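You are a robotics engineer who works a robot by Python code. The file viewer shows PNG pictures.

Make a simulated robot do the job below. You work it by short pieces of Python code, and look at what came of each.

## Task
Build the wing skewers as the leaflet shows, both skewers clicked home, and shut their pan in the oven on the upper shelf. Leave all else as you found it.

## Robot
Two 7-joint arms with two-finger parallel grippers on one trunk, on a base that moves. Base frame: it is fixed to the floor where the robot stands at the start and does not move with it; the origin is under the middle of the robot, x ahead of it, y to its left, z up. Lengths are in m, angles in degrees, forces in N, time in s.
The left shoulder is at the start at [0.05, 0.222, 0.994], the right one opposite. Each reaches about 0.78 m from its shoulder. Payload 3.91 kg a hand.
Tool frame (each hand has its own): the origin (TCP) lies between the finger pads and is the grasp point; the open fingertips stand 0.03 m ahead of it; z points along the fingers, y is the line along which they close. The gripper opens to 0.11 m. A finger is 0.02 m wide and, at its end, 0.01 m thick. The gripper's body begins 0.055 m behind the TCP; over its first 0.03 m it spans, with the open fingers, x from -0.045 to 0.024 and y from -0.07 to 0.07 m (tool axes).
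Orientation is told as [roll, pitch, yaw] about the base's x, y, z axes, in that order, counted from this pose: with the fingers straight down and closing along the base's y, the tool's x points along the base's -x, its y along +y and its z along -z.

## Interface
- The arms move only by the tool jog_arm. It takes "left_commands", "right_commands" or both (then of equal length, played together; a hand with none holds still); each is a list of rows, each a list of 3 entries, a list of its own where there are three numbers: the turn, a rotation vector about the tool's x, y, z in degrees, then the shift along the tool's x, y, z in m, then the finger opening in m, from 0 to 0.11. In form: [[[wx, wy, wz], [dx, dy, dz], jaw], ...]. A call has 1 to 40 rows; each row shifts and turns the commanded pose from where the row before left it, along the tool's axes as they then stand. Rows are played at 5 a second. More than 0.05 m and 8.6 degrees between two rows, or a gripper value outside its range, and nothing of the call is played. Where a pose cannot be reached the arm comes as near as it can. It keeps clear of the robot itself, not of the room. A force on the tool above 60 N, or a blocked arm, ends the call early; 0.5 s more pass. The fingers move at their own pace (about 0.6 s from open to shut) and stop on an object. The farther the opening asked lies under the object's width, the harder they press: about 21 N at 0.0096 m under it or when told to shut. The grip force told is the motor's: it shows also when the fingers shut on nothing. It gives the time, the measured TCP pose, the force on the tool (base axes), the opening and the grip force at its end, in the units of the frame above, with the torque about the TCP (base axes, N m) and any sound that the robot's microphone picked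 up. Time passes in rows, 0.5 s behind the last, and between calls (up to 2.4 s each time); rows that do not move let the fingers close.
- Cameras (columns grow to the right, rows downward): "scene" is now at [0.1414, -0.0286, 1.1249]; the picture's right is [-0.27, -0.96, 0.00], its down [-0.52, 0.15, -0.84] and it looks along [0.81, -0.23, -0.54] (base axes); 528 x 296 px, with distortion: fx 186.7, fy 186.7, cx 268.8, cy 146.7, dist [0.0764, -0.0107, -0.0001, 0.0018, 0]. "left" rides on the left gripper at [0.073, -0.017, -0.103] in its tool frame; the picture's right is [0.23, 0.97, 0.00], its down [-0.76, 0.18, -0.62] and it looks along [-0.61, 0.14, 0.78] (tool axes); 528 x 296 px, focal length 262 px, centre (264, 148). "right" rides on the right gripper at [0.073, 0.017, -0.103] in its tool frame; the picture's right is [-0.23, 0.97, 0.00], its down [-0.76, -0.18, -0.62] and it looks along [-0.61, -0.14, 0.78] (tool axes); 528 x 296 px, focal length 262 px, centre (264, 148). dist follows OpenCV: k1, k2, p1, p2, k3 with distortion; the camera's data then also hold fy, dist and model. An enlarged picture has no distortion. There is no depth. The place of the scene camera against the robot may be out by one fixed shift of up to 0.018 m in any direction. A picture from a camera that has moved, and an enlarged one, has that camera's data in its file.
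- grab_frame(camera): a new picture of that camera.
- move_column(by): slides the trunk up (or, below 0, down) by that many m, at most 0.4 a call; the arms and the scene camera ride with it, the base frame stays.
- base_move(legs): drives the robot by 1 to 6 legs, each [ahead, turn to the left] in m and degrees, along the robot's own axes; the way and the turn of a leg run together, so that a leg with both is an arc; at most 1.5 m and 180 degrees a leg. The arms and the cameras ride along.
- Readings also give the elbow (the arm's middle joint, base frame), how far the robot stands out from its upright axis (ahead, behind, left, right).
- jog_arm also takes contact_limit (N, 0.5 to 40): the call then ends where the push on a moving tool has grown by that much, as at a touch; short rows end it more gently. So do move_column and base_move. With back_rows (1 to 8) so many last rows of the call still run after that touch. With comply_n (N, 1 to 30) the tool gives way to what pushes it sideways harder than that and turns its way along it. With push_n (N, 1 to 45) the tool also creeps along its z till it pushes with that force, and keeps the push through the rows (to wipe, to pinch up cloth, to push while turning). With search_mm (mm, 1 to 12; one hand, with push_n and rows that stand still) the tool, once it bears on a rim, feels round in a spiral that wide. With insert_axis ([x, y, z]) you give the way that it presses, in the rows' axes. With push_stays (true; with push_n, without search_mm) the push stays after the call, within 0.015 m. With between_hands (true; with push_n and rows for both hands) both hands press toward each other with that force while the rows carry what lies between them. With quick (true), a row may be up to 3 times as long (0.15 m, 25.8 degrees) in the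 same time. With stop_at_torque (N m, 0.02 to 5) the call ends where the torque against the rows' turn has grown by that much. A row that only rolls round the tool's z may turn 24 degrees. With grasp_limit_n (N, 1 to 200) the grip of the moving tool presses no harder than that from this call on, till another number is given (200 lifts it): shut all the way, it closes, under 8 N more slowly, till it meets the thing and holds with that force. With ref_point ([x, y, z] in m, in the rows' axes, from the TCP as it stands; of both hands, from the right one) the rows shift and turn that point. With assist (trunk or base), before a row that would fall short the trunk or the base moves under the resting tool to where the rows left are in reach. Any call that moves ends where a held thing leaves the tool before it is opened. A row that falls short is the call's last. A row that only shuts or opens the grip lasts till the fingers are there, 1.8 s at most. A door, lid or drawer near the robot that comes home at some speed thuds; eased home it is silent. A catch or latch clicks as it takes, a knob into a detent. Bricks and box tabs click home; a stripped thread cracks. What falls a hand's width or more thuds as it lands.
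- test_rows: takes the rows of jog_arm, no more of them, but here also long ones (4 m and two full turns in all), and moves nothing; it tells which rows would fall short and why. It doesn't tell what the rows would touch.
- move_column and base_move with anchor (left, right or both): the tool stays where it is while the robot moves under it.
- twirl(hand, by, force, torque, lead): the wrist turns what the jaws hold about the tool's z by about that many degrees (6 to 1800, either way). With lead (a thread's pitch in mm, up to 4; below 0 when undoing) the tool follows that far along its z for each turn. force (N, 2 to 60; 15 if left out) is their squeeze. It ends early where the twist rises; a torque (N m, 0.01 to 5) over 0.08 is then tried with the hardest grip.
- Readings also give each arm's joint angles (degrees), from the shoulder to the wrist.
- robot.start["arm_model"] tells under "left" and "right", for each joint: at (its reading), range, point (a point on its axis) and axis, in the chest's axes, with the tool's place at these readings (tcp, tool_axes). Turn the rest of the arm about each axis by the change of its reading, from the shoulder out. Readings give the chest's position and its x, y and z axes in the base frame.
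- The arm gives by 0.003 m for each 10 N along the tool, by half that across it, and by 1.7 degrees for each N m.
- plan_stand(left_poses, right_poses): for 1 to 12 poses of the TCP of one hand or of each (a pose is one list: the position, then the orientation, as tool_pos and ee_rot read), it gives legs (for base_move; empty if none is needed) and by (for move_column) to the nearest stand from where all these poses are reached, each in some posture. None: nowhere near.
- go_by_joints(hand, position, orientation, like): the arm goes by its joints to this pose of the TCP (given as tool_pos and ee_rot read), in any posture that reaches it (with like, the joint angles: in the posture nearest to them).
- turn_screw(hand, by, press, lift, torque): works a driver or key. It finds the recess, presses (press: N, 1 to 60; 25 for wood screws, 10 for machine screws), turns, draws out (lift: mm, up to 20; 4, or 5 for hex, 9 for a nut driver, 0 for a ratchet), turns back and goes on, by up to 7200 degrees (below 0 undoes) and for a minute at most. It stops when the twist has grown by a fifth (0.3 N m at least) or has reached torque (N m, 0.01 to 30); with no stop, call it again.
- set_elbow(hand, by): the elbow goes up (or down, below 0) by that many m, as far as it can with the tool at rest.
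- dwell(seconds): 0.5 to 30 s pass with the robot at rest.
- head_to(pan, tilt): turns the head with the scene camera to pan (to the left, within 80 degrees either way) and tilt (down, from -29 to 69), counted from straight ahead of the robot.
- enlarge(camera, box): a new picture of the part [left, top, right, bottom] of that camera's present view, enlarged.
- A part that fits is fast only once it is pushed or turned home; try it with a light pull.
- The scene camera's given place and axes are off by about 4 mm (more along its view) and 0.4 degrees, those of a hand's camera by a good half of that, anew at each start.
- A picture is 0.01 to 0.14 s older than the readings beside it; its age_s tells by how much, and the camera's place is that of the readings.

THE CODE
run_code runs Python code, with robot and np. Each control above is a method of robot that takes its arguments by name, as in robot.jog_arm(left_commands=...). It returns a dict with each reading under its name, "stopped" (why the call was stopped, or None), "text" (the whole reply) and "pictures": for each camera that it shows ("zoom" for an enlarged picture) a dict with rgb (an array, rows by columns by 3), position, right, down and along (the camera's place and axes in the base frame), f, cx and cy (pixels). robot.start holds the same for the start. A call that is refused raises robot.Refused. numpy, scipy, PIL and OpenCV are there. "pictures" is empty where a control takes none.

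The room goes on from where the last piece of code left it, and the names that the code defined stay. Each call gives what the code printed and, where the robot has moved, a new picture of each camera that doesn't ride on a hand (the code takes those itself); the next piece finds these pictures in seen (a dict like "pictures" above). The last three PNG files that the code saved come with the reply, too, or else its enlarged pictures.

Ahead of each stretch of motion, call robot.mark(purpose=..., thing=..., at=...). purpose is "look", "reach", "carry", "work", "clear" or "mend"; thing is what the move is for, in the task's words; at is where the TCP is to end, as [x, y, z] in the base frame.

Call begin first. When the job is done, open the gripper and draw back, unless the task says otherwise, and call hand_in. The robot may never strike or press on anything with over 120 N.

Request:
begin()

```text
The code runs in /workdir/runs/start0.
time: 0.0
left_tool_pos: [0.3933, 0.0867, 0.6962]
left_ee_rot: [0.0, -0.1, 0.0]
left_contact_force: [0.1, 0.0, 0.5]
left_torque: [0.0, -0.01, -0.01]
left_width: 0.11
left_grasp_force: 0.1
left_joint angles: [38.3, 18.8, -47.7, 105.9, 44.0, -115.1, 57.3]
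left_elbow: [0.2369, 0.303, 0.7783]
right_tool_pos: [0.3889, -0.3102, 0.6415]
right_ee_rot: [0.0, 0.0, -0.1]
right_contact_force: [0.3, -0.6, -0.8]
right_torque: [-0.01, -0.02, -0.01]
right_width: 0.11
right_grasp_force: 0.0
right_joint angles: [21.8, 51.8, -32.8, 105.5, 54.7, -94.2, 32.2]
right_elbow: [0.1374, -0.4473, 0.8206]
trunk travel left (down, up): [-0.236, 0.246]
robot x, y, heading: [-0.0007, 0.0013, -0.1]
stands out: [0.441, 0.293, 0.371, 0.524]
chest position: [0.0002, 0.0008, 0.9941]
chest axes: [[1.0, 0.0, 0.0], [0.0, 1.0, 0.0], [0.0, 0.0, 1.0]]
head pan, tilt: [-15.8, 32.7]
at 0 s; pictures: scene
```

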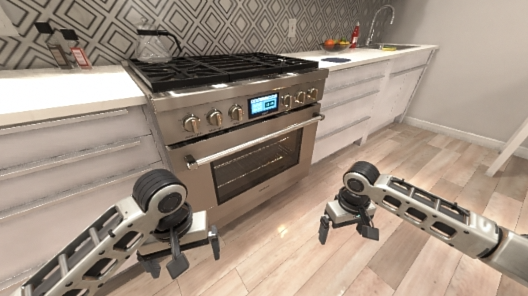

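```python
print(robot.start.keys())
print(robot.start['text'])
print(robot.start['arm_model'])
print([m for m in dir(robot) if not m.startswith('_')])
p=robot.start['pictures']['scene']
print({k:v for k,v in p.items() if k!='rgb'})
r=robot.enlarge(camera='scene', box=[0,0,264,148])
r=robot.enlarge(camera='scene', box=[264,0,528,148])
```

```text
dict_keys(['stopped', 'text', 'time', 'left_tool_pos', 'left_ee_rot', 'left_contact_force', 'left_torque', 'left_width', 'left_grasp_force', 'left_joint angles', 'left_elbow', 'right_tool_pos', 'right_ee_rot', 'right_contact_force', 'right_torque', 'right_width', 'right_grasp_force', 'right_joint angles', 'right_elbow', 'trunk travel left (down, up)', 'robot x, y, heading', 'stands out', 'chest position', 'chest axes', 'head pan, tilt', 'pictures', 'arm_model'])
time: 0.0
left_tool_pos: [0.3933, 0.0867, 0.6962]
left_ee_rot: [0.0, -0.1, 0.0]
left_contact_force: [0.1, 0.0, 0.5]
left_torque: [0.0, -0.01, -0.01]
left_width: 0.11
left_grasp_force: 0.1
left_joint angles: [38.3, 18.8, -47.7, 105.9, 44.0, -115.1, 57.3]
left_elbow: [0.2369, 0.303, 0.7783]
right_tool_pos: [0.3889, -0.3102, 0.6415]
right_ee_rot: [0.0, 0.0, -0.1]
right_contact_force: [0.3, -0.6, -0.8]
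right_torque: [-0.01, -0.02, -0.01]
right_width: 0.11
right_grasp_force: 0.0
right_joint angles: [21.8, 51.8, -32.8, 105.5, 54.7, -94.2, 32.2]
right_elbow: [0.1374, -0.4473, 0.8206]
trunk travel left (down, up): [-0.236, 0.246]
robot x, y, heading: [-0.0007, 0.0013, -0.1]
stands out: [0.441, 0.293, 0.371, 0.524]
chest position: [0.0002, 0.0008, 0.9941]
chest axes: [[1.0, 0.0, 0.0], [0.0, 1.0, 0.0], [0.0, 0.0, 1.0]]
head pan, tilt: [-15.8, 32.7]
{'left': {'at': [38.33, 18.82, -47.74, 105.9, 44.03, -115.13, 57.35], 'range': [[-66.0, 170.0], [-23.0, 147.0], [-147.0, 147.0], [2.0, 144.0], [-164.0, 164.0], [-115.0, 115.0], [-172.0, 172.0]], 'point': [[0.05, 0.1578, 0.0], [0.05, 0.2222, 0.0], [0.1024, 0.251, -0.0663], [0.2382, 0.3043, -0.2164], [0.2983, 0.2364, -0.1903], [0.394, 0.0871, -0.1072], [0.394, 0.0871, -0.1622]], 'axis': [[0.0, -1.0, 0.0], [0.7845, 0.0, 0.6201], [-0.587, -0.3227, 0.7425], [-0.4461, -0.6365, -0.6292], [-0.489, 0.7622, -0.4243], [-0.8417, -0.5399, 0.0003], [0.0005, -0.0003, 1.0]], 'slides': [False, False, False, False, False, False, False], 'tcp': [0.3939, 0.0872, -0.2972], 'tool_axes': [[-1.0, -0.0004, 0.0005], [-0.0004, 1.0, 0.0003], [-0.0005, 0.0003, -1.0]]}, 'right': {'at': [21.75, 51.83, -32.75, 105.45, 54.73, -94.19, 32.17], 'range': [[-66.0, 170.0], [-23.0, 147.0], [-147.0, 147.0], [2.0, 144.0], [-164.0, 164.0], [-115.0, 115.0], [-172.0, 172.0]], 'point': [[0.05, -0.1578, 0.0], [0.05, -0.2222, 0.0], [0.0704, -0.2924, -0.0512], [0.1369, -0.4495, -0.1725], [0.2241, -0.4139, -0.1773], [0.3894, -0.3098, -0.1631], [0.3894, -0.3098, -0.2181]], 'axis': [[0.0, -1.0, 0.0], [-0.9288, 0.0, -0.3706], [0.229, -0.7862, -0.574], [0.2574, -0.5197, 0.8146], [0.8438, 0.5317, 0.0725], [0.5331, -0.8461, 0.0006], [-0.0001, -0.0008, -1.0]], 'slides': [False, False, False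, False, False, False, False], 'tcp': [0.3894, -0.3099, -0.3531], 'tool_axes': [[-1.0, -0.0007, 0.0001], [-0.0007, 1.0, -0.0008], [-0.0001, -0.0008, -1.0]]}}
['Refused', 'start']
{'position': array([ 0.1414, -0.0286,  1.1249]), 'right': array([-0.2718, -0.9624,  0.    ]), 'down': array([-0.5193,  0.1467, -0.8419]), 'along': array([ 0.8102, -0.2288, -0.5397]), 'f': 186.7, 'cx': 268.8, 'cy': 146.7, 'fy': 186.7, 'dist': array([ 0.0764, -0.0107, -0.0001,  0.0018,  0.    ]), 'model': 'radial', 'age_s': 0.028}
at 0 s; pictures: 002_zoom.png, 003_zoom.png
```

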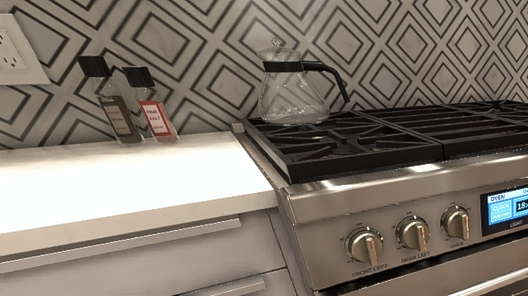

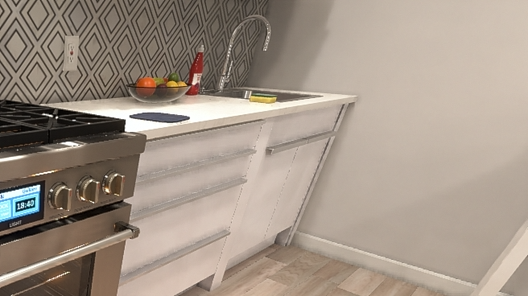

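```python
robot.mark(purpose="look", thing="wing skewers and leaflet", at=[0.3933,0.0867,0.6962])
r=robot.head_to(pan=45,tilt=25)
print(r['text'])
```

```text
time: 1.7
left_tool_pos: [0.3933, 0.0867, 0.6962]
left_ee_rot: [0.0, -0.1, 0.0]
left_contact_force: [-1.5, 0.2, 0.0]
left_torque: [-0.01, 0.01, 0.0]
left_width: 0.11
left_grasp_force: 0.1
left_joint angles: [38.3, 18.8, -47.7, 105.9, 44.0, -115.1, 57.3]
left_elbow: [0.2369, 0.303, 0.7783]
right_tool_pos: [0.3889, -0.3102, 0.6415]
right_ee_rot: [0.0, 0.0, -0.1]
right_contact_force: [-0.6, -0.3, 0.4]
right_torque: [0.0, 0.04, -0.02]
right_width: 0.11
right_grasp_force: 0.0
right_joint angles: [21.8, 51.8, -32.8, 105.5, 54.7, -94.2, 32.2]
right_elbow: [0.1374, -0.4473, 0.8206]
trunk travel left (down, up): [-0.236, 0.246]
robot x, y, heading: [-0.0007, 0.0013, -0.1]
stands out: [0.441, 0.293, 0.371, 0.524]
chest position: [0.0002, 0.0008, 0.9941]
chest axes: [[1.0, 0.0, 0.0], [0.0, 1.0, 0.0], [0.0, 0.0, 1.0]]
head pan, tilt: [45.1, 25.1]
at 2 s; pictures: scene
```

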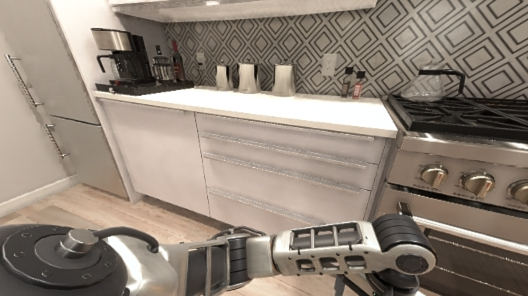

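```python
pic_left=seen['scene']
r=robot.head_to(pan=-78,tilt=25)
print(r['head pan, tilt'])
```

```text
[-78.0, 25.0]
at 4 s; pictures: scene
```

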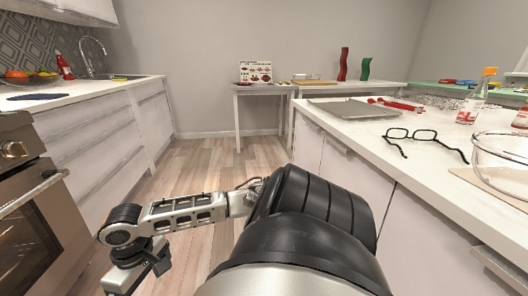

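```python
import cv2
from PIL import Image
pic_right=seen['scene']
print({k:v for k,v in pic_right.items() if k!='rgb'})
def save(p,name,s=2):
    im=Image.fromarray(p['rgb'] if isinstance(p,dict) else p)
    im=im.resize((int(im.width*s),int(im.height*s)),Image.LANCZOS); im.save(name)
def zoom(cam,box,name=None,s=2):
    r=robot.enlarge(camera=cam,box=box); p=r['pictures']['zoom']
    if name: save(p,name,s)
    return p
z1=zoom('scene',[220,40,350,113],'z1.png')
z2=zoom('scene',[228,56,282,87],'z2.png')
z3=zoom('scene',[290,60,470,161],'z3.png')
print({k:v for k,v in z1.items() if k!='rgb'})
```

```text
{'position': array([ 0.0627, -0.1072,  1.1393]), 'right': array([-0.9782, -0.2077,  0.    ]), 'down': array([-0.0878,  0.4133, -0.9063]), 'along': array([ 0.1883, -0.8866, -0.4226]), 'f': 186.7, 'cx': 268.8, 'cy': 146.7, 'fy': 186.7, 'dist': array([ 0.0764, -0.0107, -0.0001,  0.0018,  0.    ]), 'model': 'radial', 'age_s': 0.018}
{'position': array([ 0.0627, -0.1072,  1.1393]), 'right': array([-0.9782, -0.2077,  0.    ]), 'down': array([-0.0878,  0.4133, -0.9063]), 'along': array([ 0.1883, -0.8866, -0.4226]), 'f': 768.8, 'cx': 199.7, 'cy': 430.7, 'age_s': 0.018}
at 4 s; pictures: z1.png, z2.png, z3.png
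```

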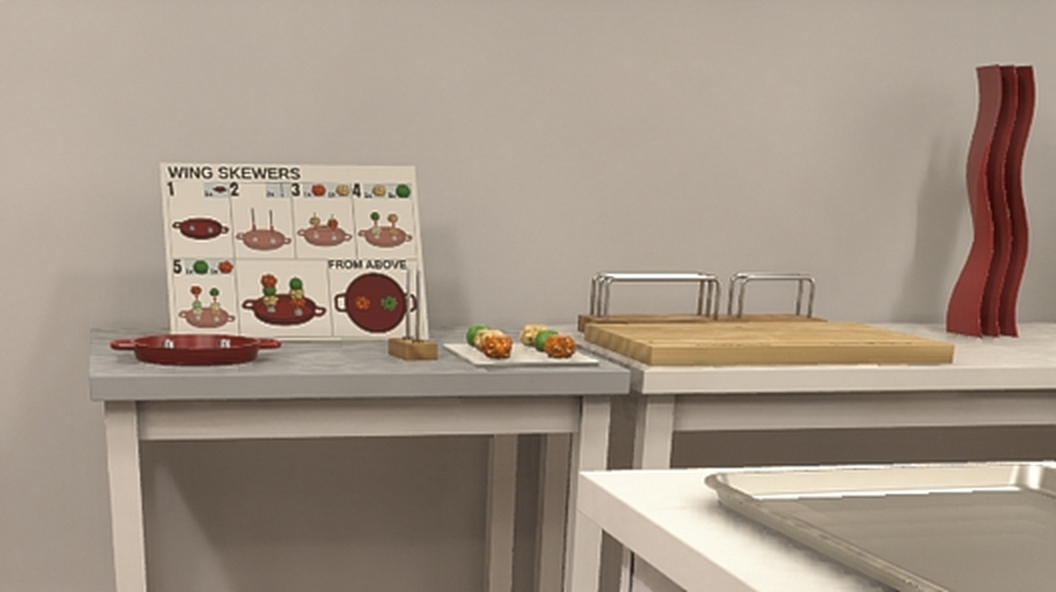

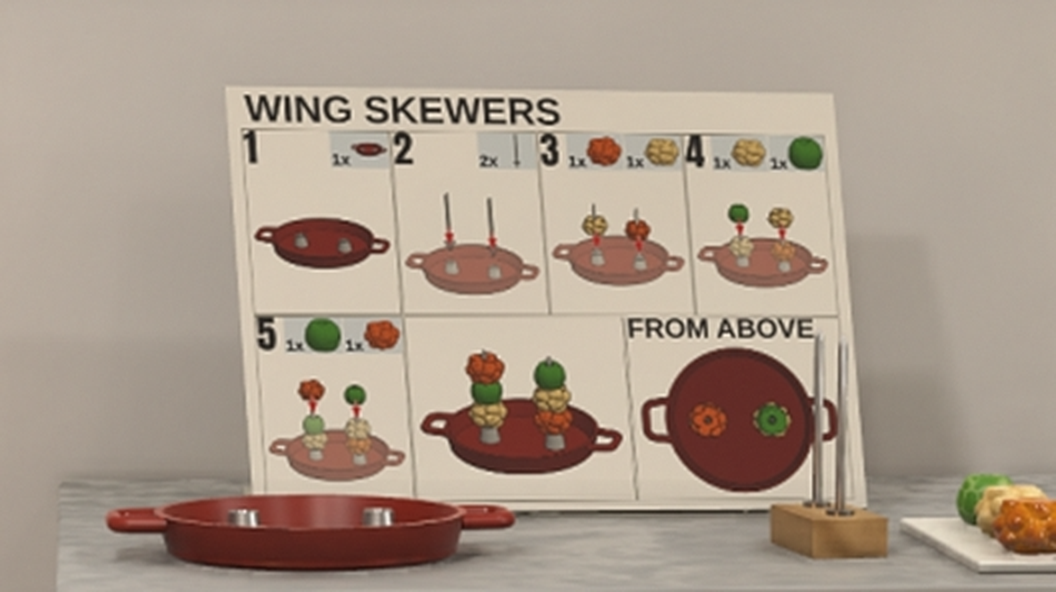

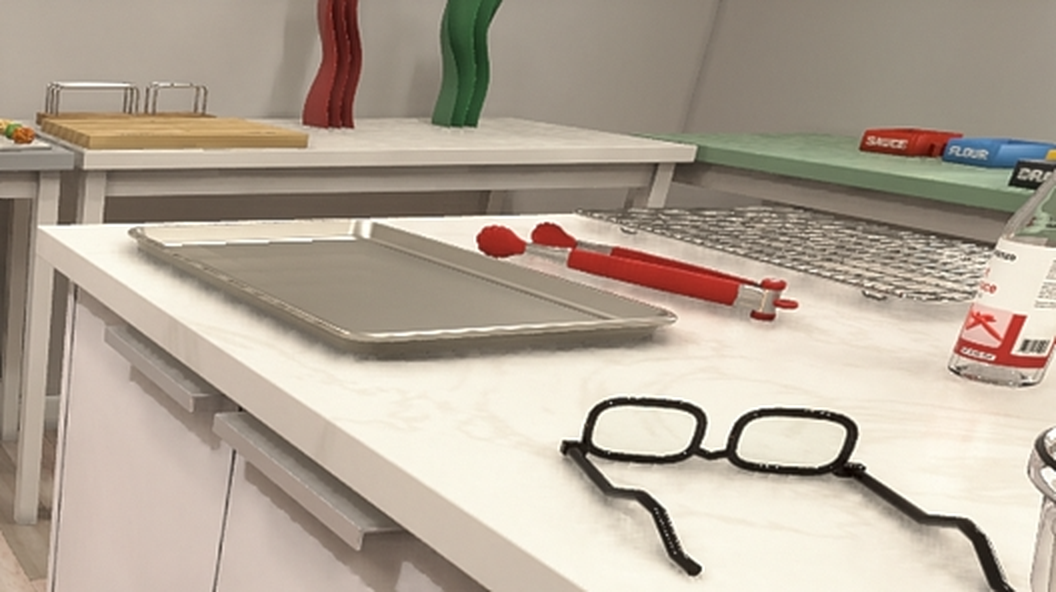

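```python
np.set_printoptions(precision=4,suppress=True)
def ray(p,u,v):
    if 'dist' in p and p.get('dist') is not None:
        K=np.array([[p['f'],0,p['cx']],[0,p.get('fy',p['f']),p['cy']],[0,0,1]])
        x,y=cv2.undistortPointsIter(np.array([[[u,v]]],float),K,np.array(p['dist'],float),None,None,(3,100,1e-9))[0,0]
    else:
        x,y=(u-p['cx'])/p['f'],(v-p['cy'])/p['f']
    d=np.array(p['along'])+x*np.array(p['right'])+y*np.array(p['down'])
    return np.array(p['position']),d/np.linalg.norm(d)
def onz(p,u,v,z):
    o,d=ray(p,u,v); return o+d*(z-o[2])/d[2]
def proj(p,X):
    d=np.array(X)-p['position']; x=d@p['right']/(d@p['along']); y=d@p['down']/(d@p['along'])
    if p.get('dist') is not None:
        k1,k2,p1,p2,k3=p['dist']; r2=x*x+y*y; c=1+k1*r2+k2*r2**2+k3*r2**3
        x,y=x*c+2*p1*x*y+p2*(r2+2*x*x), y*c+p1*(r2+2*y*y)+2*p2*x*y
    return np.array([p['cx']+p['f']*x,p['cy']+p.get('fy',p['f'])*y])
def tri(obs):
    A=np.zeros((3,3));b=np.zeros(3);R=[]
    for p,u,v in obs:
        o,d=ray(p,u,v);M=np.eye(3)-np.outer(d,d);A+=M;b+=M@o;R.append((o,M))
    X=np.linalg.solve(A,b);return X,[round(float(np.linalg.norm(M@(X-o))),4) for o,M in R]
pic0=robot.start['pictures']['scene']
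save(pic0,'a.png',3);save(pic_right,'b.png',3);save(pic_left,'c.png',3)
```

```text
at 4 s; pictures: a.png, b.png, c.png
```

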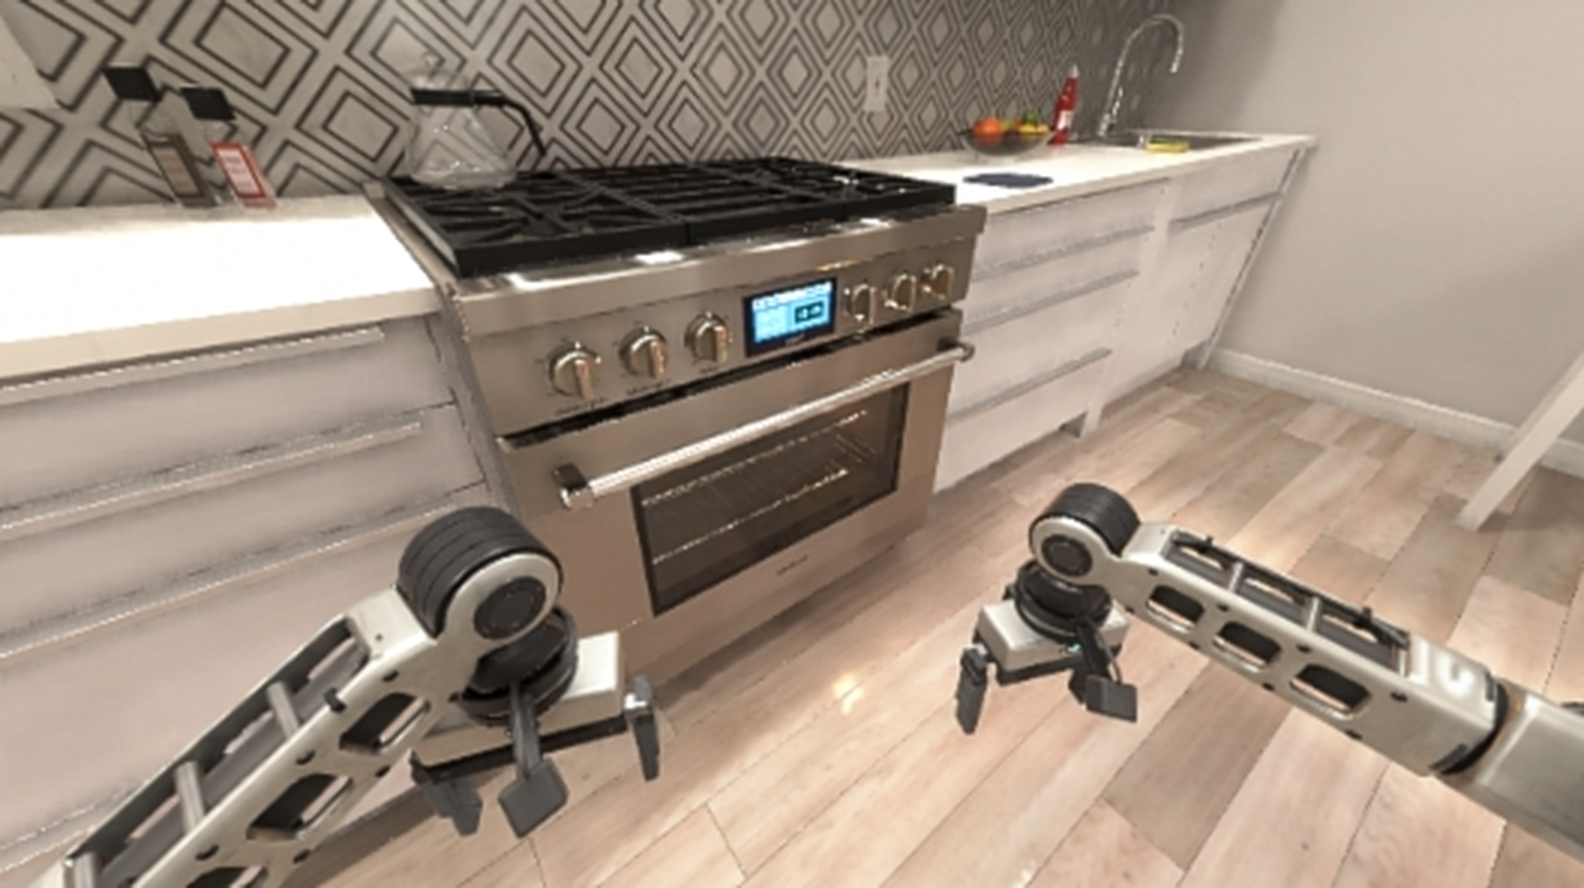

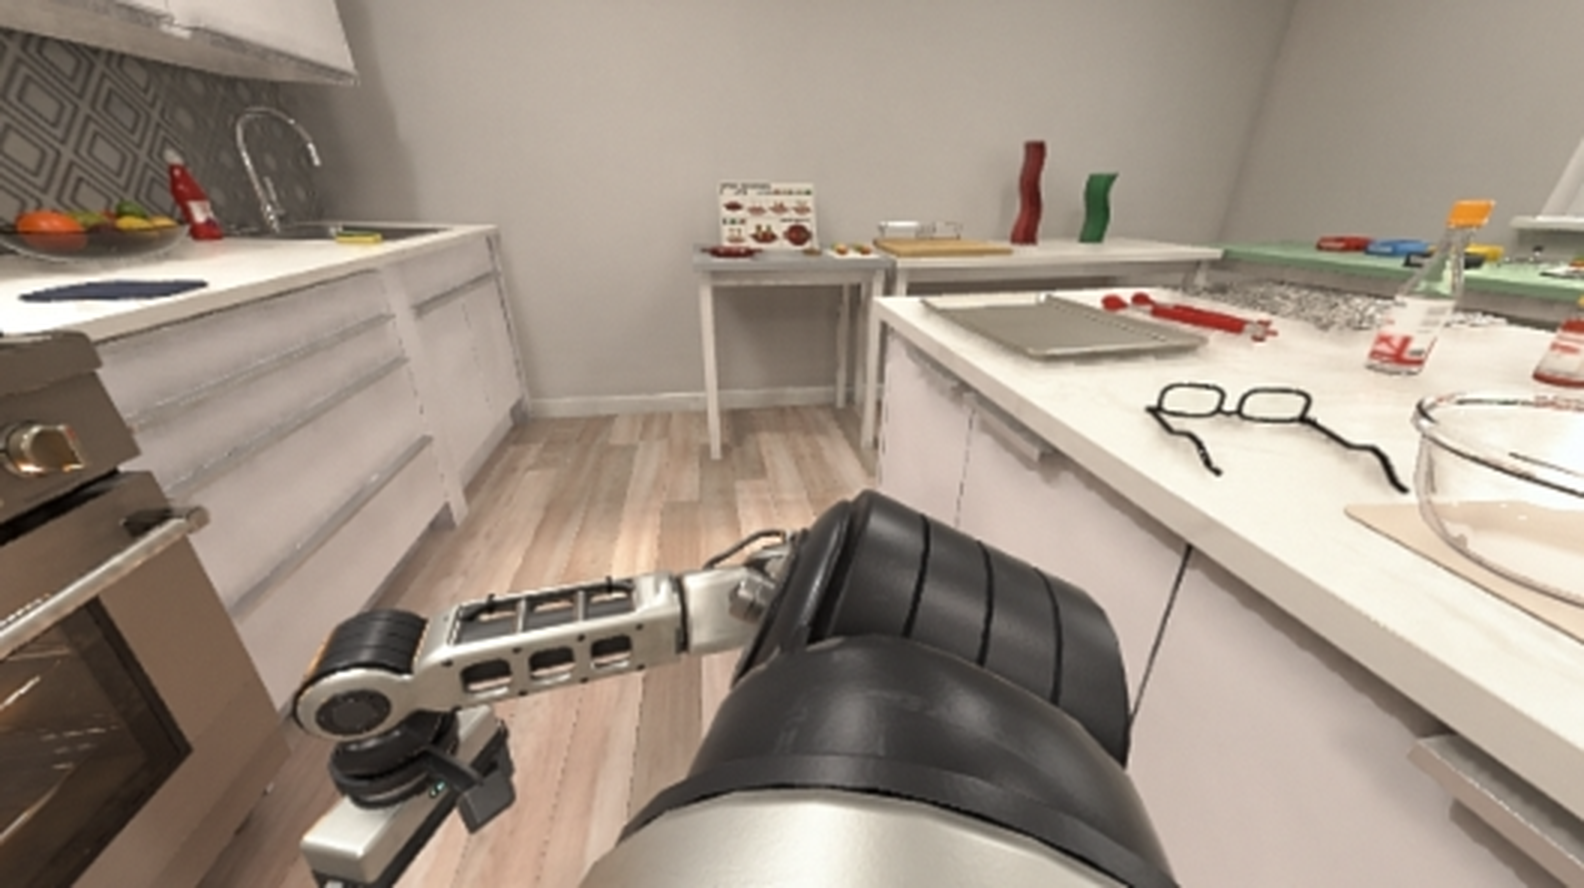

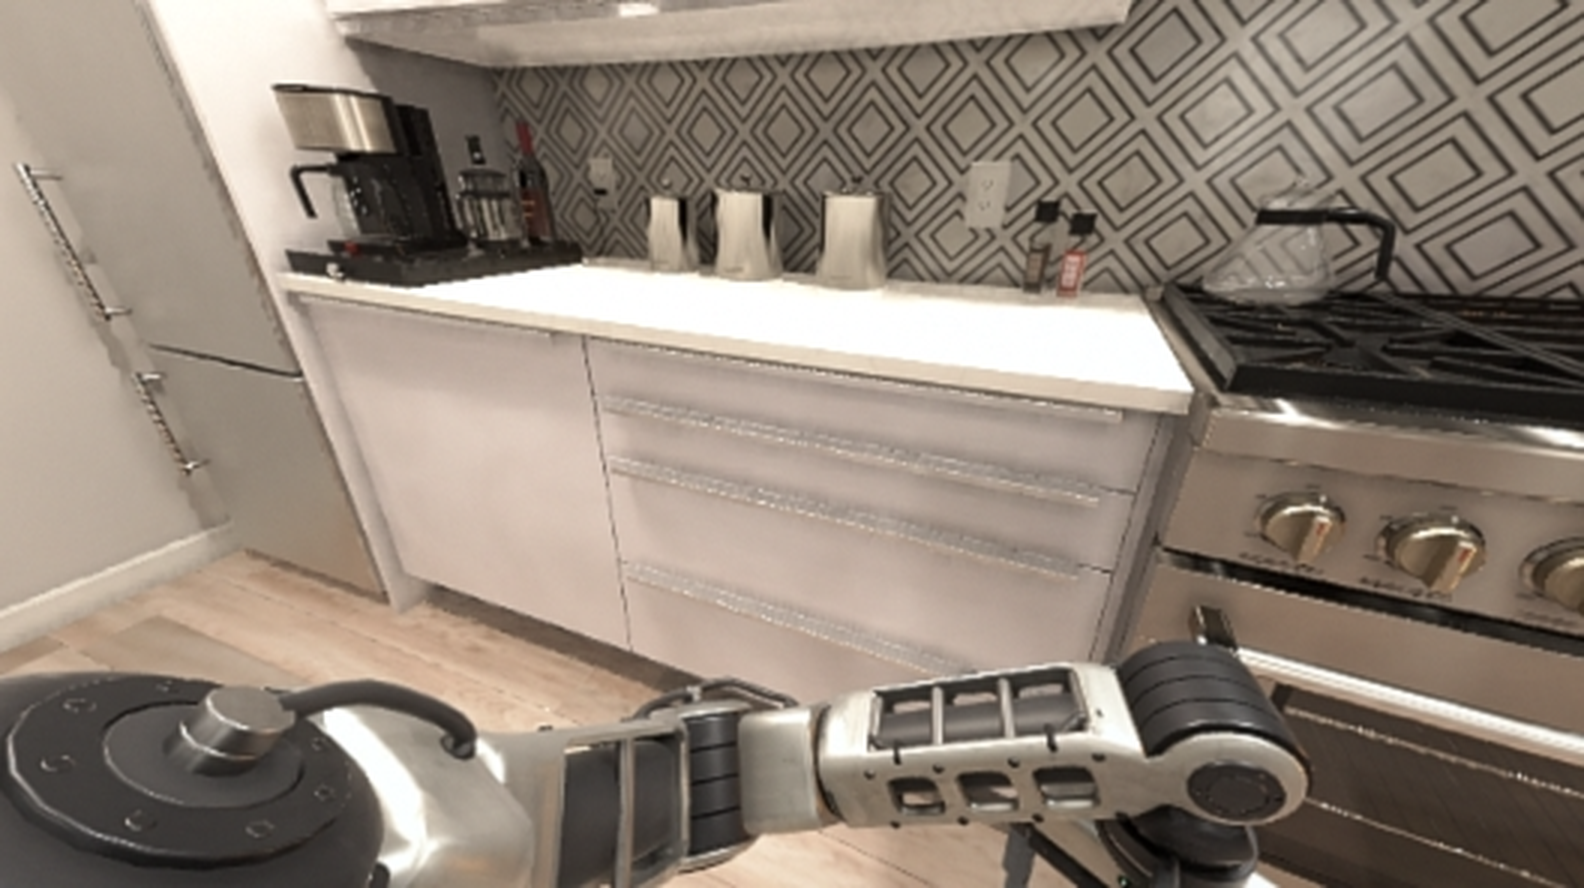

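```python
def S(u,v,s=3): return ((u+0.5)/s-0.5,(v+0.5)/s-0.5)
for n,(u,v) in dict(legFL=(716,459),legFR=(868,450),legBR=(841,408),wallL=(530,418),wallM=(700,410),cab=(458,526)).items():
    print(n,onz(pic_right,*S(u,v),0))
print('leg0',onz(pic0,*S(1470,527),0),'wall',onz(pic0,*S(1205,365),0),onz(pic0,*S(1500,455),0),'cab',onz(pic0,*S(1085,436),0))
for z in (0.9,0.92):
  print(z)
  for n,(u,v) in dict(isl0=(875,298),isl1=(1200,510),isl2=(1583,755),islfar=(1200,287),ctr0=(497,226),ctr1=(90,325)).items():
    print(n,onz(pic_right,*S(u,v),z))
  print('ctr',onz(pic0,*S(1315,137),z),onz(pic0,*S(436,286),z),onz(pic0,*S(0,345),z),onz(pic_left,*S(1192,390),z),onz(pic_left,*S(280,275),z))
print('handle R',tri([(pic0,*S(968,351)),(pic_right,*S(198,518))]))
print('door TR',tri([(pic0,*S(960,312)),(pic_right,*S(150,472))]))
print('door TL',tri([(pic0,*S(505,447)),(pic_left,*S(1160,560))]))
```

```text
legFL [ 0.9331 -2.2256  0.    ]
legFR [ 0.2745 -2.4601  0.    ]
legBR [ 0.479  -2.9578  0.    ]
wallL [ 2.0386 -2.4755  0.    ]
wallM [ 1.2264 -2.7681  0.    ]
cab [ 1.6405 -1.5384  0.    ]
leg0 [ 0.8914 -2.1775  0.    ] wall [ 1.9551 -2.4019  0.    ] [ 1.1255 -2.6849  0.    ] cab [ 1.5846 -1.5033  0.    ]
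0.9
isl0 [ 0.1788 -1.3705  0.9   ]
isl1 [-0.1553 -0.5485  0.9   ]
isl2 [-0.2295 -0.3615  0.9   ]
islfar [-0.5227 -1.5943  0.9   ]
ctr0 [ 2.1853 -2.7408  0.9   ]
ctr1 [ 1.3714 -0.7978  0.9   ]
ctr [ 1.8422 -2.2833  0.9   ] [0.9469 0.2228 0.9   ] [0.8299 0.5314 0.9   ] [0.9066 0.216  0.9   ] [0.2464 1.992  0.9   ]
0.92
isl0 [ 0.1691 -1.2649  0.92  ]
isl1 [-0.1371 -0.5116  0.92  ]
isl2 [-0.2051 -0.3402  0.92  ]
islfar [-0.4738 -1.47    0.92  ]
ctr0 [ 2.0079 -2.5206  0.92  ]
ctr1 [ 1.2621 -0.7401  0.92  ]
ctr [ 1.6909 -2.0828  0.92  ] [0.8753 0.2004 0.92  ] [0.7687 0.4816 0.92  ] [0.8406 0.2044 0.92  ] [0.2356 1.8319 0.92  ]
handle R (array([ 1.1459, -0.6768,  0.6344]), [0.0084, 0.0084])
door TR (array([ 1.2616, -0.7135,  0.6806]), [0.0108, 0.0108])
door TL (array([0.8391, 0.1821, 0.7123]), [0.0082, 0.0082])
at 4 s; pictures: none, as the robot has not moved
```

```python
robot.mark(purpose="look", thing="oven", at=[0.3933,0.0867,0.6962])
r=robot.head_to(pan=-10,tilt=33)
ov0=robot.grab_frame(camera='scene')['pictures']['scene']
ovA=zoom('scene',[160,95,370,213],'z1.png',3)
ovB=zoom('scene',[220,122,340,190],'z2.png',3)
ovC=zoom('scene',[205,160,345,239],'z3.png',3)
ovD=zoom('scene',[290,90,370,135])
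ovE=zoom('scene',[170,135,250,180])
hl0=robot.grab_frame(camera='left')['pictures']['left']
hr0=robot.grab_frame(camera='right')['pictures']['right']
```

```text
at 6 s; pictures: scene, z1.png, z2.png, z3.png
```

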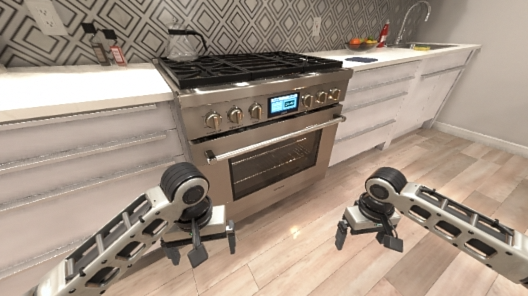

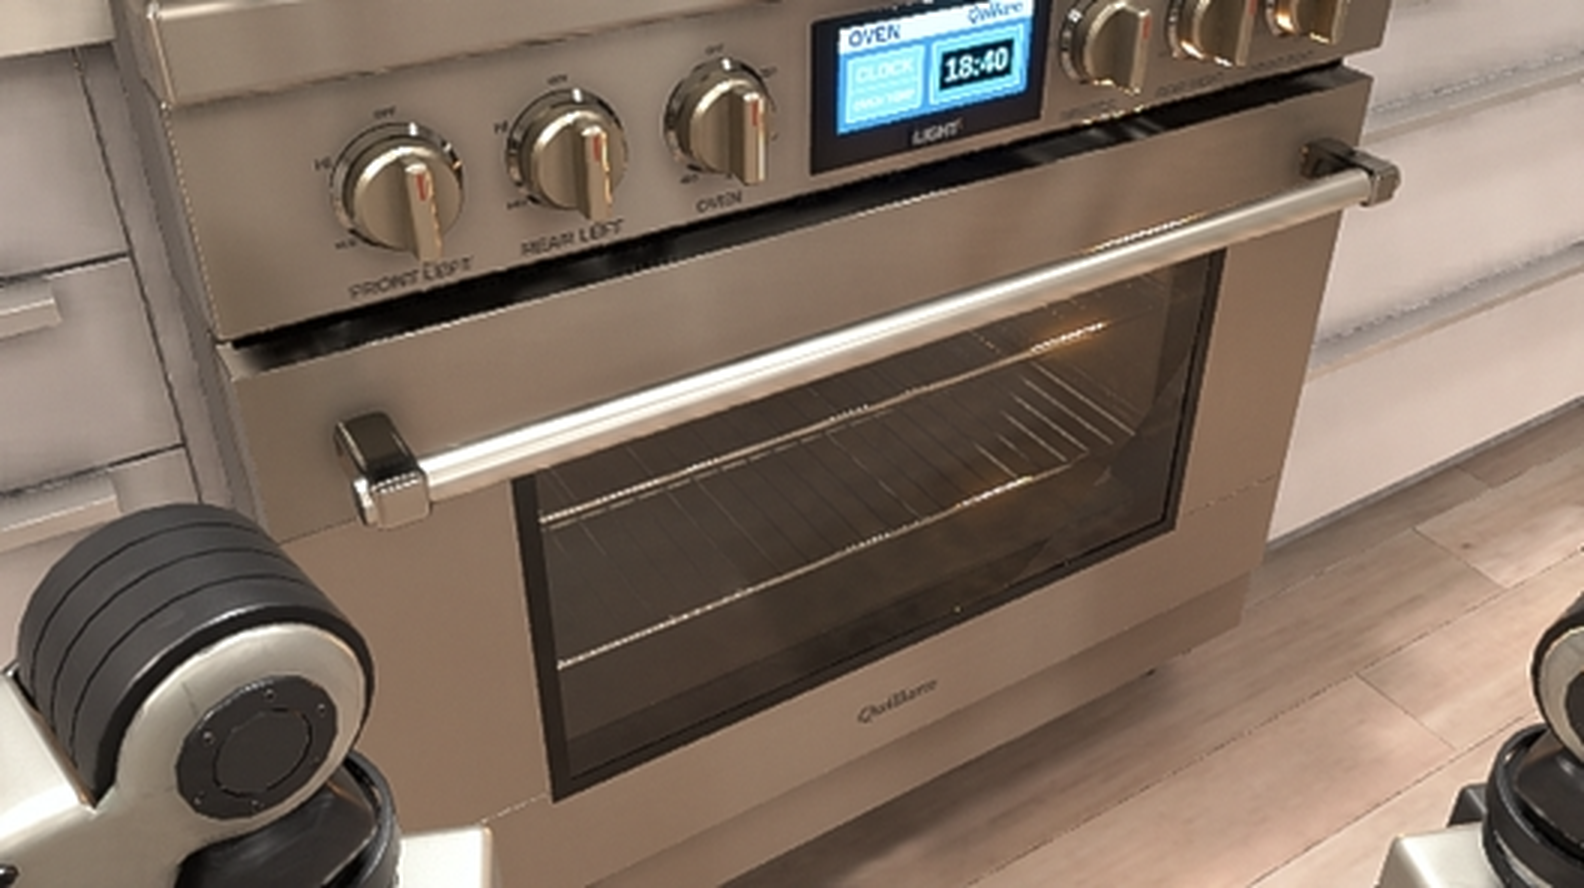

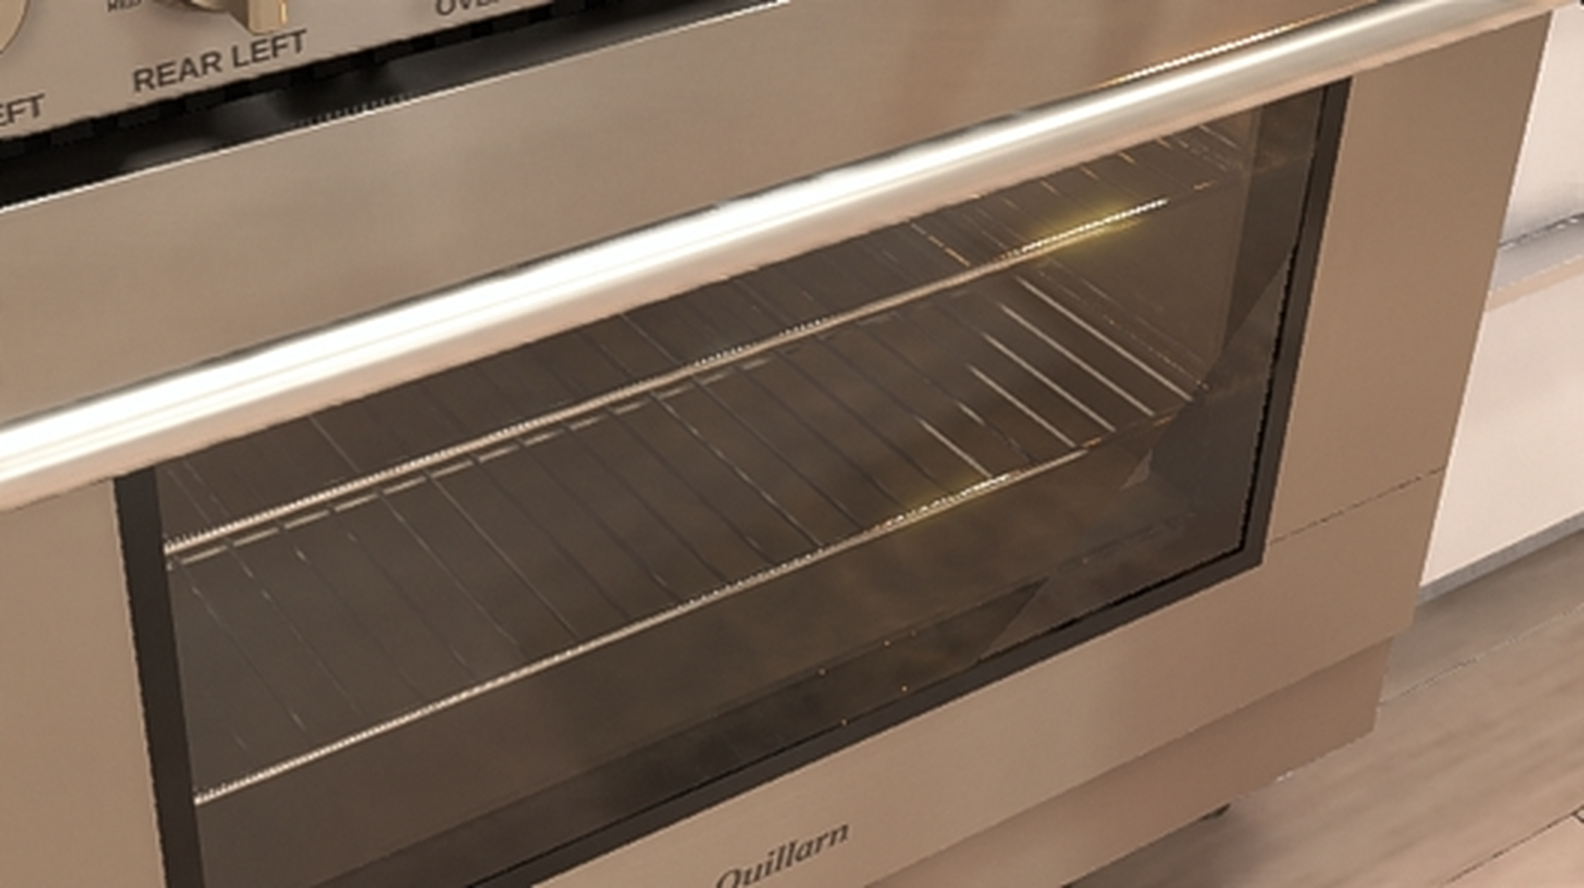

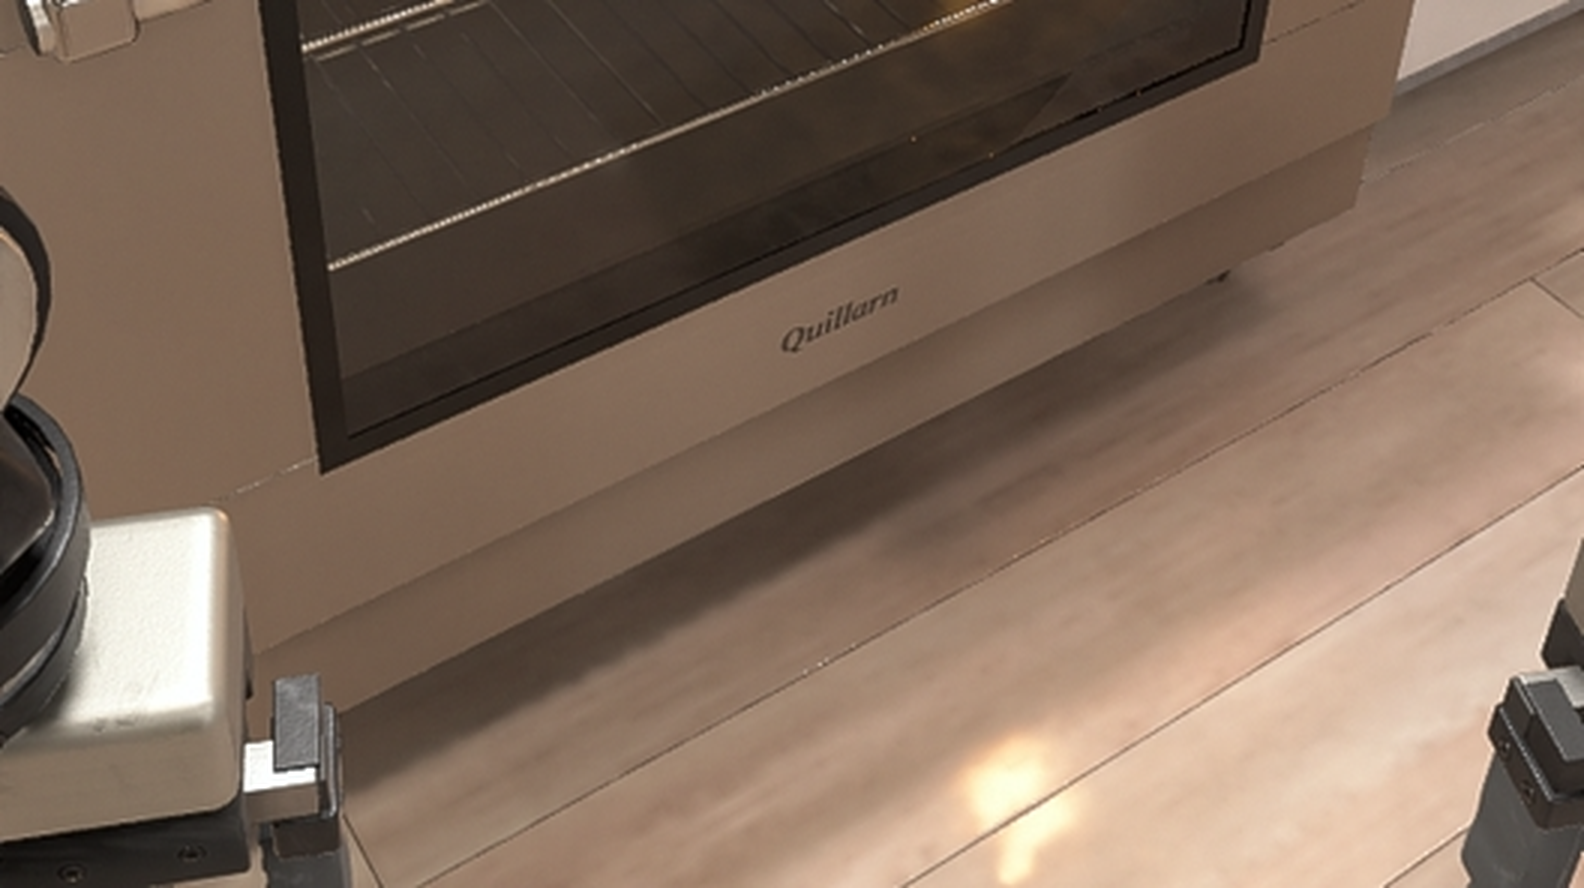

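```python
from scipy.spatial.transform import Rotation as Rot, Slerp
R0=np.diag([-1.,1,-1])
def E2R(e): return Rot.from_euler('xyz',e,degrees=True).as_matrix()@R0
def R2E(R): return Rot.from_matrix(R@R0.T).as_euler('xyz',degrees=True)
def Rz(a): return Rot.from_euler('z',a,degrees=True).as_matrix()
def Ry(a): return Rot.from_euler('y',a,degrees=True).as_matrix()
def Rx(a): return Rot.from_euler('x',a,degrees=True).as_matrix()
ST={}
def upd(r,show=True):
    ST.update({k:v for k,v in r.items() if k!='pictures'})
    if show: print(r['text'])
    return r
robot.mark(purpose="reach", thing="skewers on the table", at=[0.3933,0.0867,0.93])
r=upd(robot.move_column(by=0.235))
ov1=robot.grab_frame(camera='scene')['pictures']['scene']
ov1A=zoom('scene',[165,125,375,243],'z1.png',3)
```

```text
time: 9.4
left_tool_pos: [0.3933, 0.0863, 0.9317]
left_ee_rot: [0.0, -0.1, 0.0]
left_contact_force: [0.3, -0.2, -0.3]
left_torque: [0.02, -0.03, -0.03]
left_width: 0.11
left_grasp_force: 0.0
left_joint angles: [38.4, 18.9, -47.9, 105.9, 44.2, -115.1, 57.5]
left_elbow: [0.2395, 0.3038, 1.0115]
right_tool_pos: [0.3899, -0.31, 0.8752]
right_ee_rot: [0.0, 0.0, 0.0]
right_contact_force: [0.2, -0.5, -0.3]
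right_torque: [-0.05, 0.0, 0.05]
right_width: 0.11
right_grasp_force: 0.0
right_joint angles: [21.8, 51.8, -32.8, 105.4, 54.8, -94.2, 32.1]
right_elbow: [0.1384, -0.4481, 1.0556]
trunk travel left (down, up): [-0.471, 0.011]
robot x, y, heading: [-0.0007, 0.0013, -0.1]
stands out: [0.441, 0.293, 0.371, 0.524]
chest position: [0.0011, -0.0001, 1.2279]
chest axes: [[1.0, 0.0, 0.0], [0.0, 1.0, 0.0], [0.0, 0.0, 1.0]]
head pan, tilt: [-10.1, 32.9]
at 9 s; pictures: scene, z1.png
```

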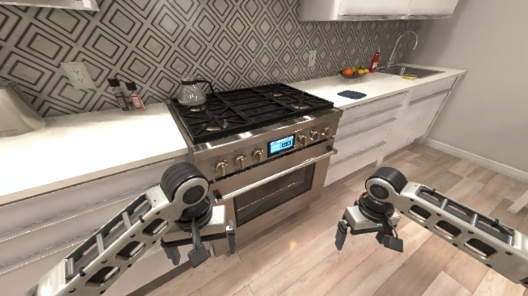

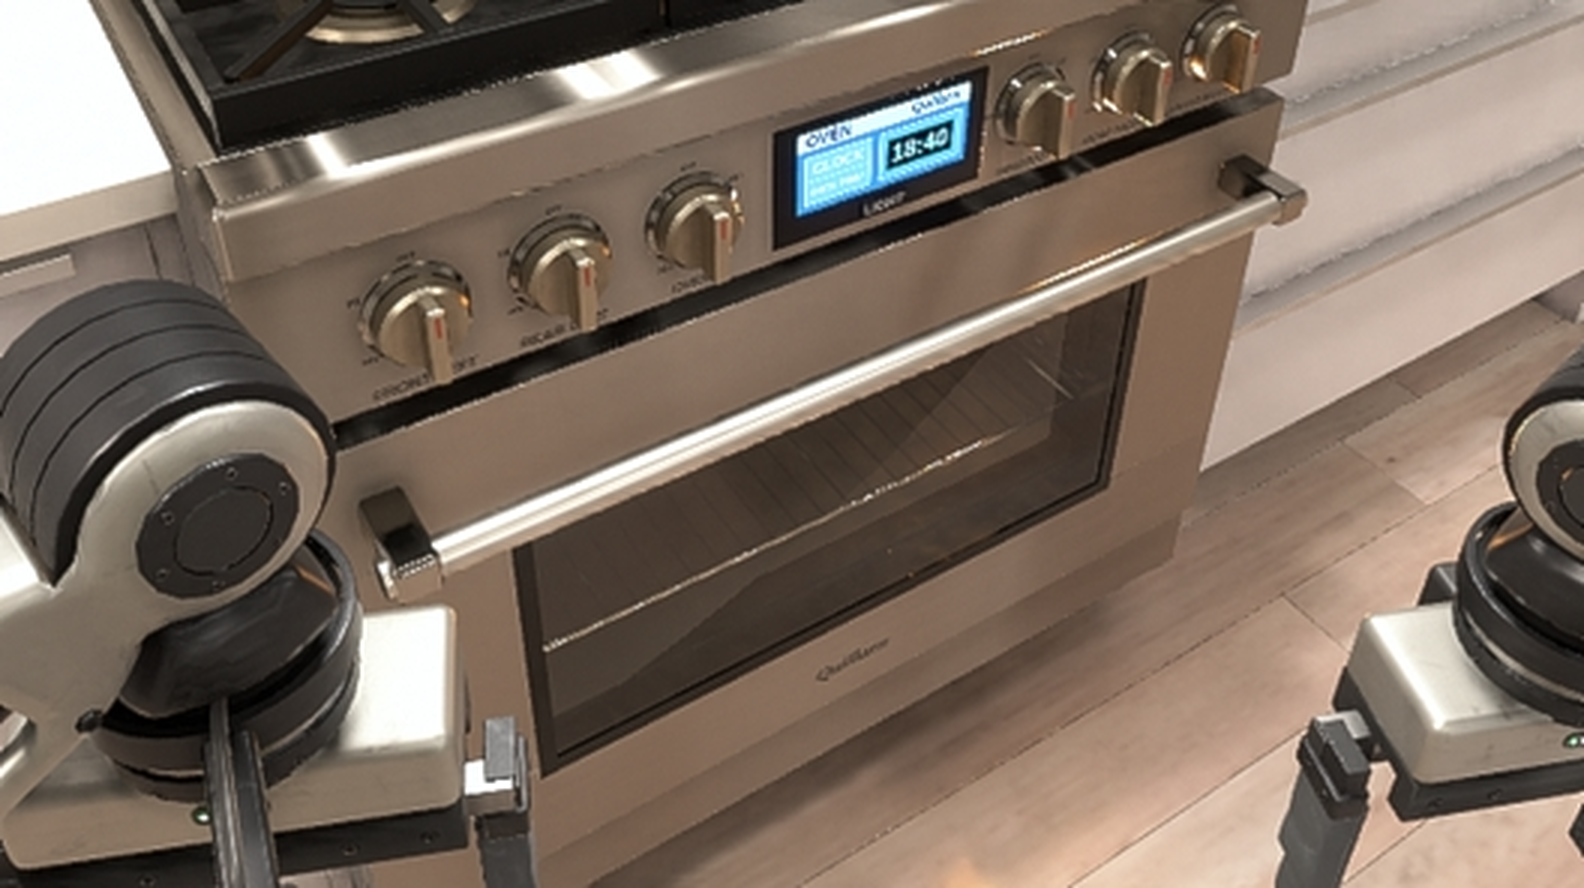

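```python
TH=20.0
def W2Rm(X): return Rz(-TH)@np.array(X,float)
def Rm2W(X): return Rz(TH)@np.array(X,float)
prs=dict(winBL=((554,802),(541,778)),winBR=((1173,529),(1108,486)),dispBL=((810,174),(773,249)),dispBR=((1040,119),(979,177)),dispTL=((813,21),(775,132)),doorTR=((1372,77),(1283,99)),
 doorBR=((1262,567),(1193,511)),plinthBR=((1239,622),(1172,554)),barL=((428,480),(440,556)),barR=((1368,187),(1276,206)),logo=((897,700),(852,660)))
for n,(a,b) in prs.items():
    X,e=tri([(ovA,*S(*a)),(ov1A,*S(*b))]);print(n,X,W2Rm(X),e)
AM=robot.start['arm_model']
def fk(h,q):
    m=AM[h];R=np.eye(3);t=np.zeros(3);pts=[];axs=[]
    for i in range(7):
        a=np.array(m['axis'][i]);a=a/np.linalg.norm(a);p=np.array(m['point'][i])
        pts.append(R@p+t);axs.append(R@a)
        th=np.radians(q[i]-m['at'][i]);K=np.array([[0,-a[2],a[1]],[a[2],0,-a[0]],[-a[1],a[0],0]])
        Ri=np.eye(3)+np.sin(th)*K+(1-np.cos(th))*K@K
        t=t+R@(p-Ri@p);R=R@Ri
    return R@np.array(m['tcp'])+t,R@np.array(m['tool_axes']).T,np.array(pts),np.array(axs)
for h in ('left','right'):
    print(h,*fk(h,[0,0,0,0,0,0,0]),sep='\n')
save(np.vstack([hl0['rgb'],hr0['rgb']]),'a.png',2)
```

```text
winBL [0.8724 0.0522 0.3093] [ 0.8377 -0.2494  0.3093] [0.002, 0.002]
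winBR [ 1.114  -0.5255  0.2937] [ 0.8671 -0.8748  0.2937] [0.0008, 0.0008]
dispBL [ 0.9593 -0.1555  0.7522] [ 0.8483 -0.4742  0.7522] [0.0011, 0.0011]
dispBR [ 1.0278 -0.329   0.7495] [ 0.8533 -0.6606  0.7495] [0.0009, 0.0009]
dispTL [ 0.9579 -0.1573  0.8513] [ 0.8463 -0.4754  0.8513] [0.0013, 0.0013]
doorTR [ 1.1593 -0.6555  0.7103] [ 0.8652 -1.0125  0.7103] [0.0015, 0.0015]
doorBR [ 1.1423 -0.6436  0.2066] [ 0.8533 -0.9955  0.2066] [0.0004, 0.0004]
plinthBR [ 1.1685 -0.6465  0.1097] [ 0.8769 -1.0072  0.1097] [0.0012, 0.0012]
barL [0.7951 0.0855 0.6624] [ 0.7764 -0.1916  0.6624] [0.0017, 0.0017]
barR [ 1.0791 -0.6218  0.6515] [ 0.8014 -0.9534  0.6515] [0.0021, 0.0021]
logo [ 0.9811 -0.2312  0.2552] [ 0.8429 -0.5528  0.2552] [0.0014, 0.0014]
left
[ 0.0499  0.2223 -0.7757]
[[-1.      0.0001 -0.0001]
 [ 0.0001  1.      0.0001]
 [ 0.0001  0.0001 -1.    ]]
[[ 0.05    0.1578  0.    ]
 [ 0.05    0.2222  0.    ]
 [ 0.05    0.2222 -0.0893]
 [ 0.0699  0.2223 -0.2976]
 [ 0.0499  0.2223 -0.3899]
 [ 0.0499  0.2222 -0.5857]
 [ 0.0499  0.2222 -0.6407]]
[[ 0.     -1.      0.    ]
 [ 1.      0.     -0.0001]
 [ 0.     -0.0001  1.    ]
 [-0.0001 -1.     -0.    ]
 [ 0.     -0.      1.    ]
 [-0.     -1.     -0.    ]
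 [ 0.0001 -0.0001  1.    ]]
right
[ 0.0501 -0.2223 -0.7756]
[[-1.      0.0001  0.0001]
 [ 0.0001  1.     -0.    ]
 [-0.0001 -0.     -1.    ]]
[[ 0.05   -0.1578  0.    ]
 [ 0.05   -0.2222  0.    ]
 [ 0.05   -0.2223 -0.0893]
 [ 0.07   -0.2222 -0.2976]
 [ 0.05   -0.2223 -0.3898]
 [ 0.05   -0.2223 -0.5856]
 [ 0.05   -0.2223 -0.6406]]
[[ 0.     -1.      0.    ]
 [-1.      0.     -0.    ]
 [ 0.     -0.     -1.    ]
 [ 0.     -1.      0.0001]
 [ 0.      0.     -1.    ]
 [ 0.     -1.     -0.    ]
 [ 0.0001 -0.     -1.    ]]
at 9 s; pictures: a.png
```

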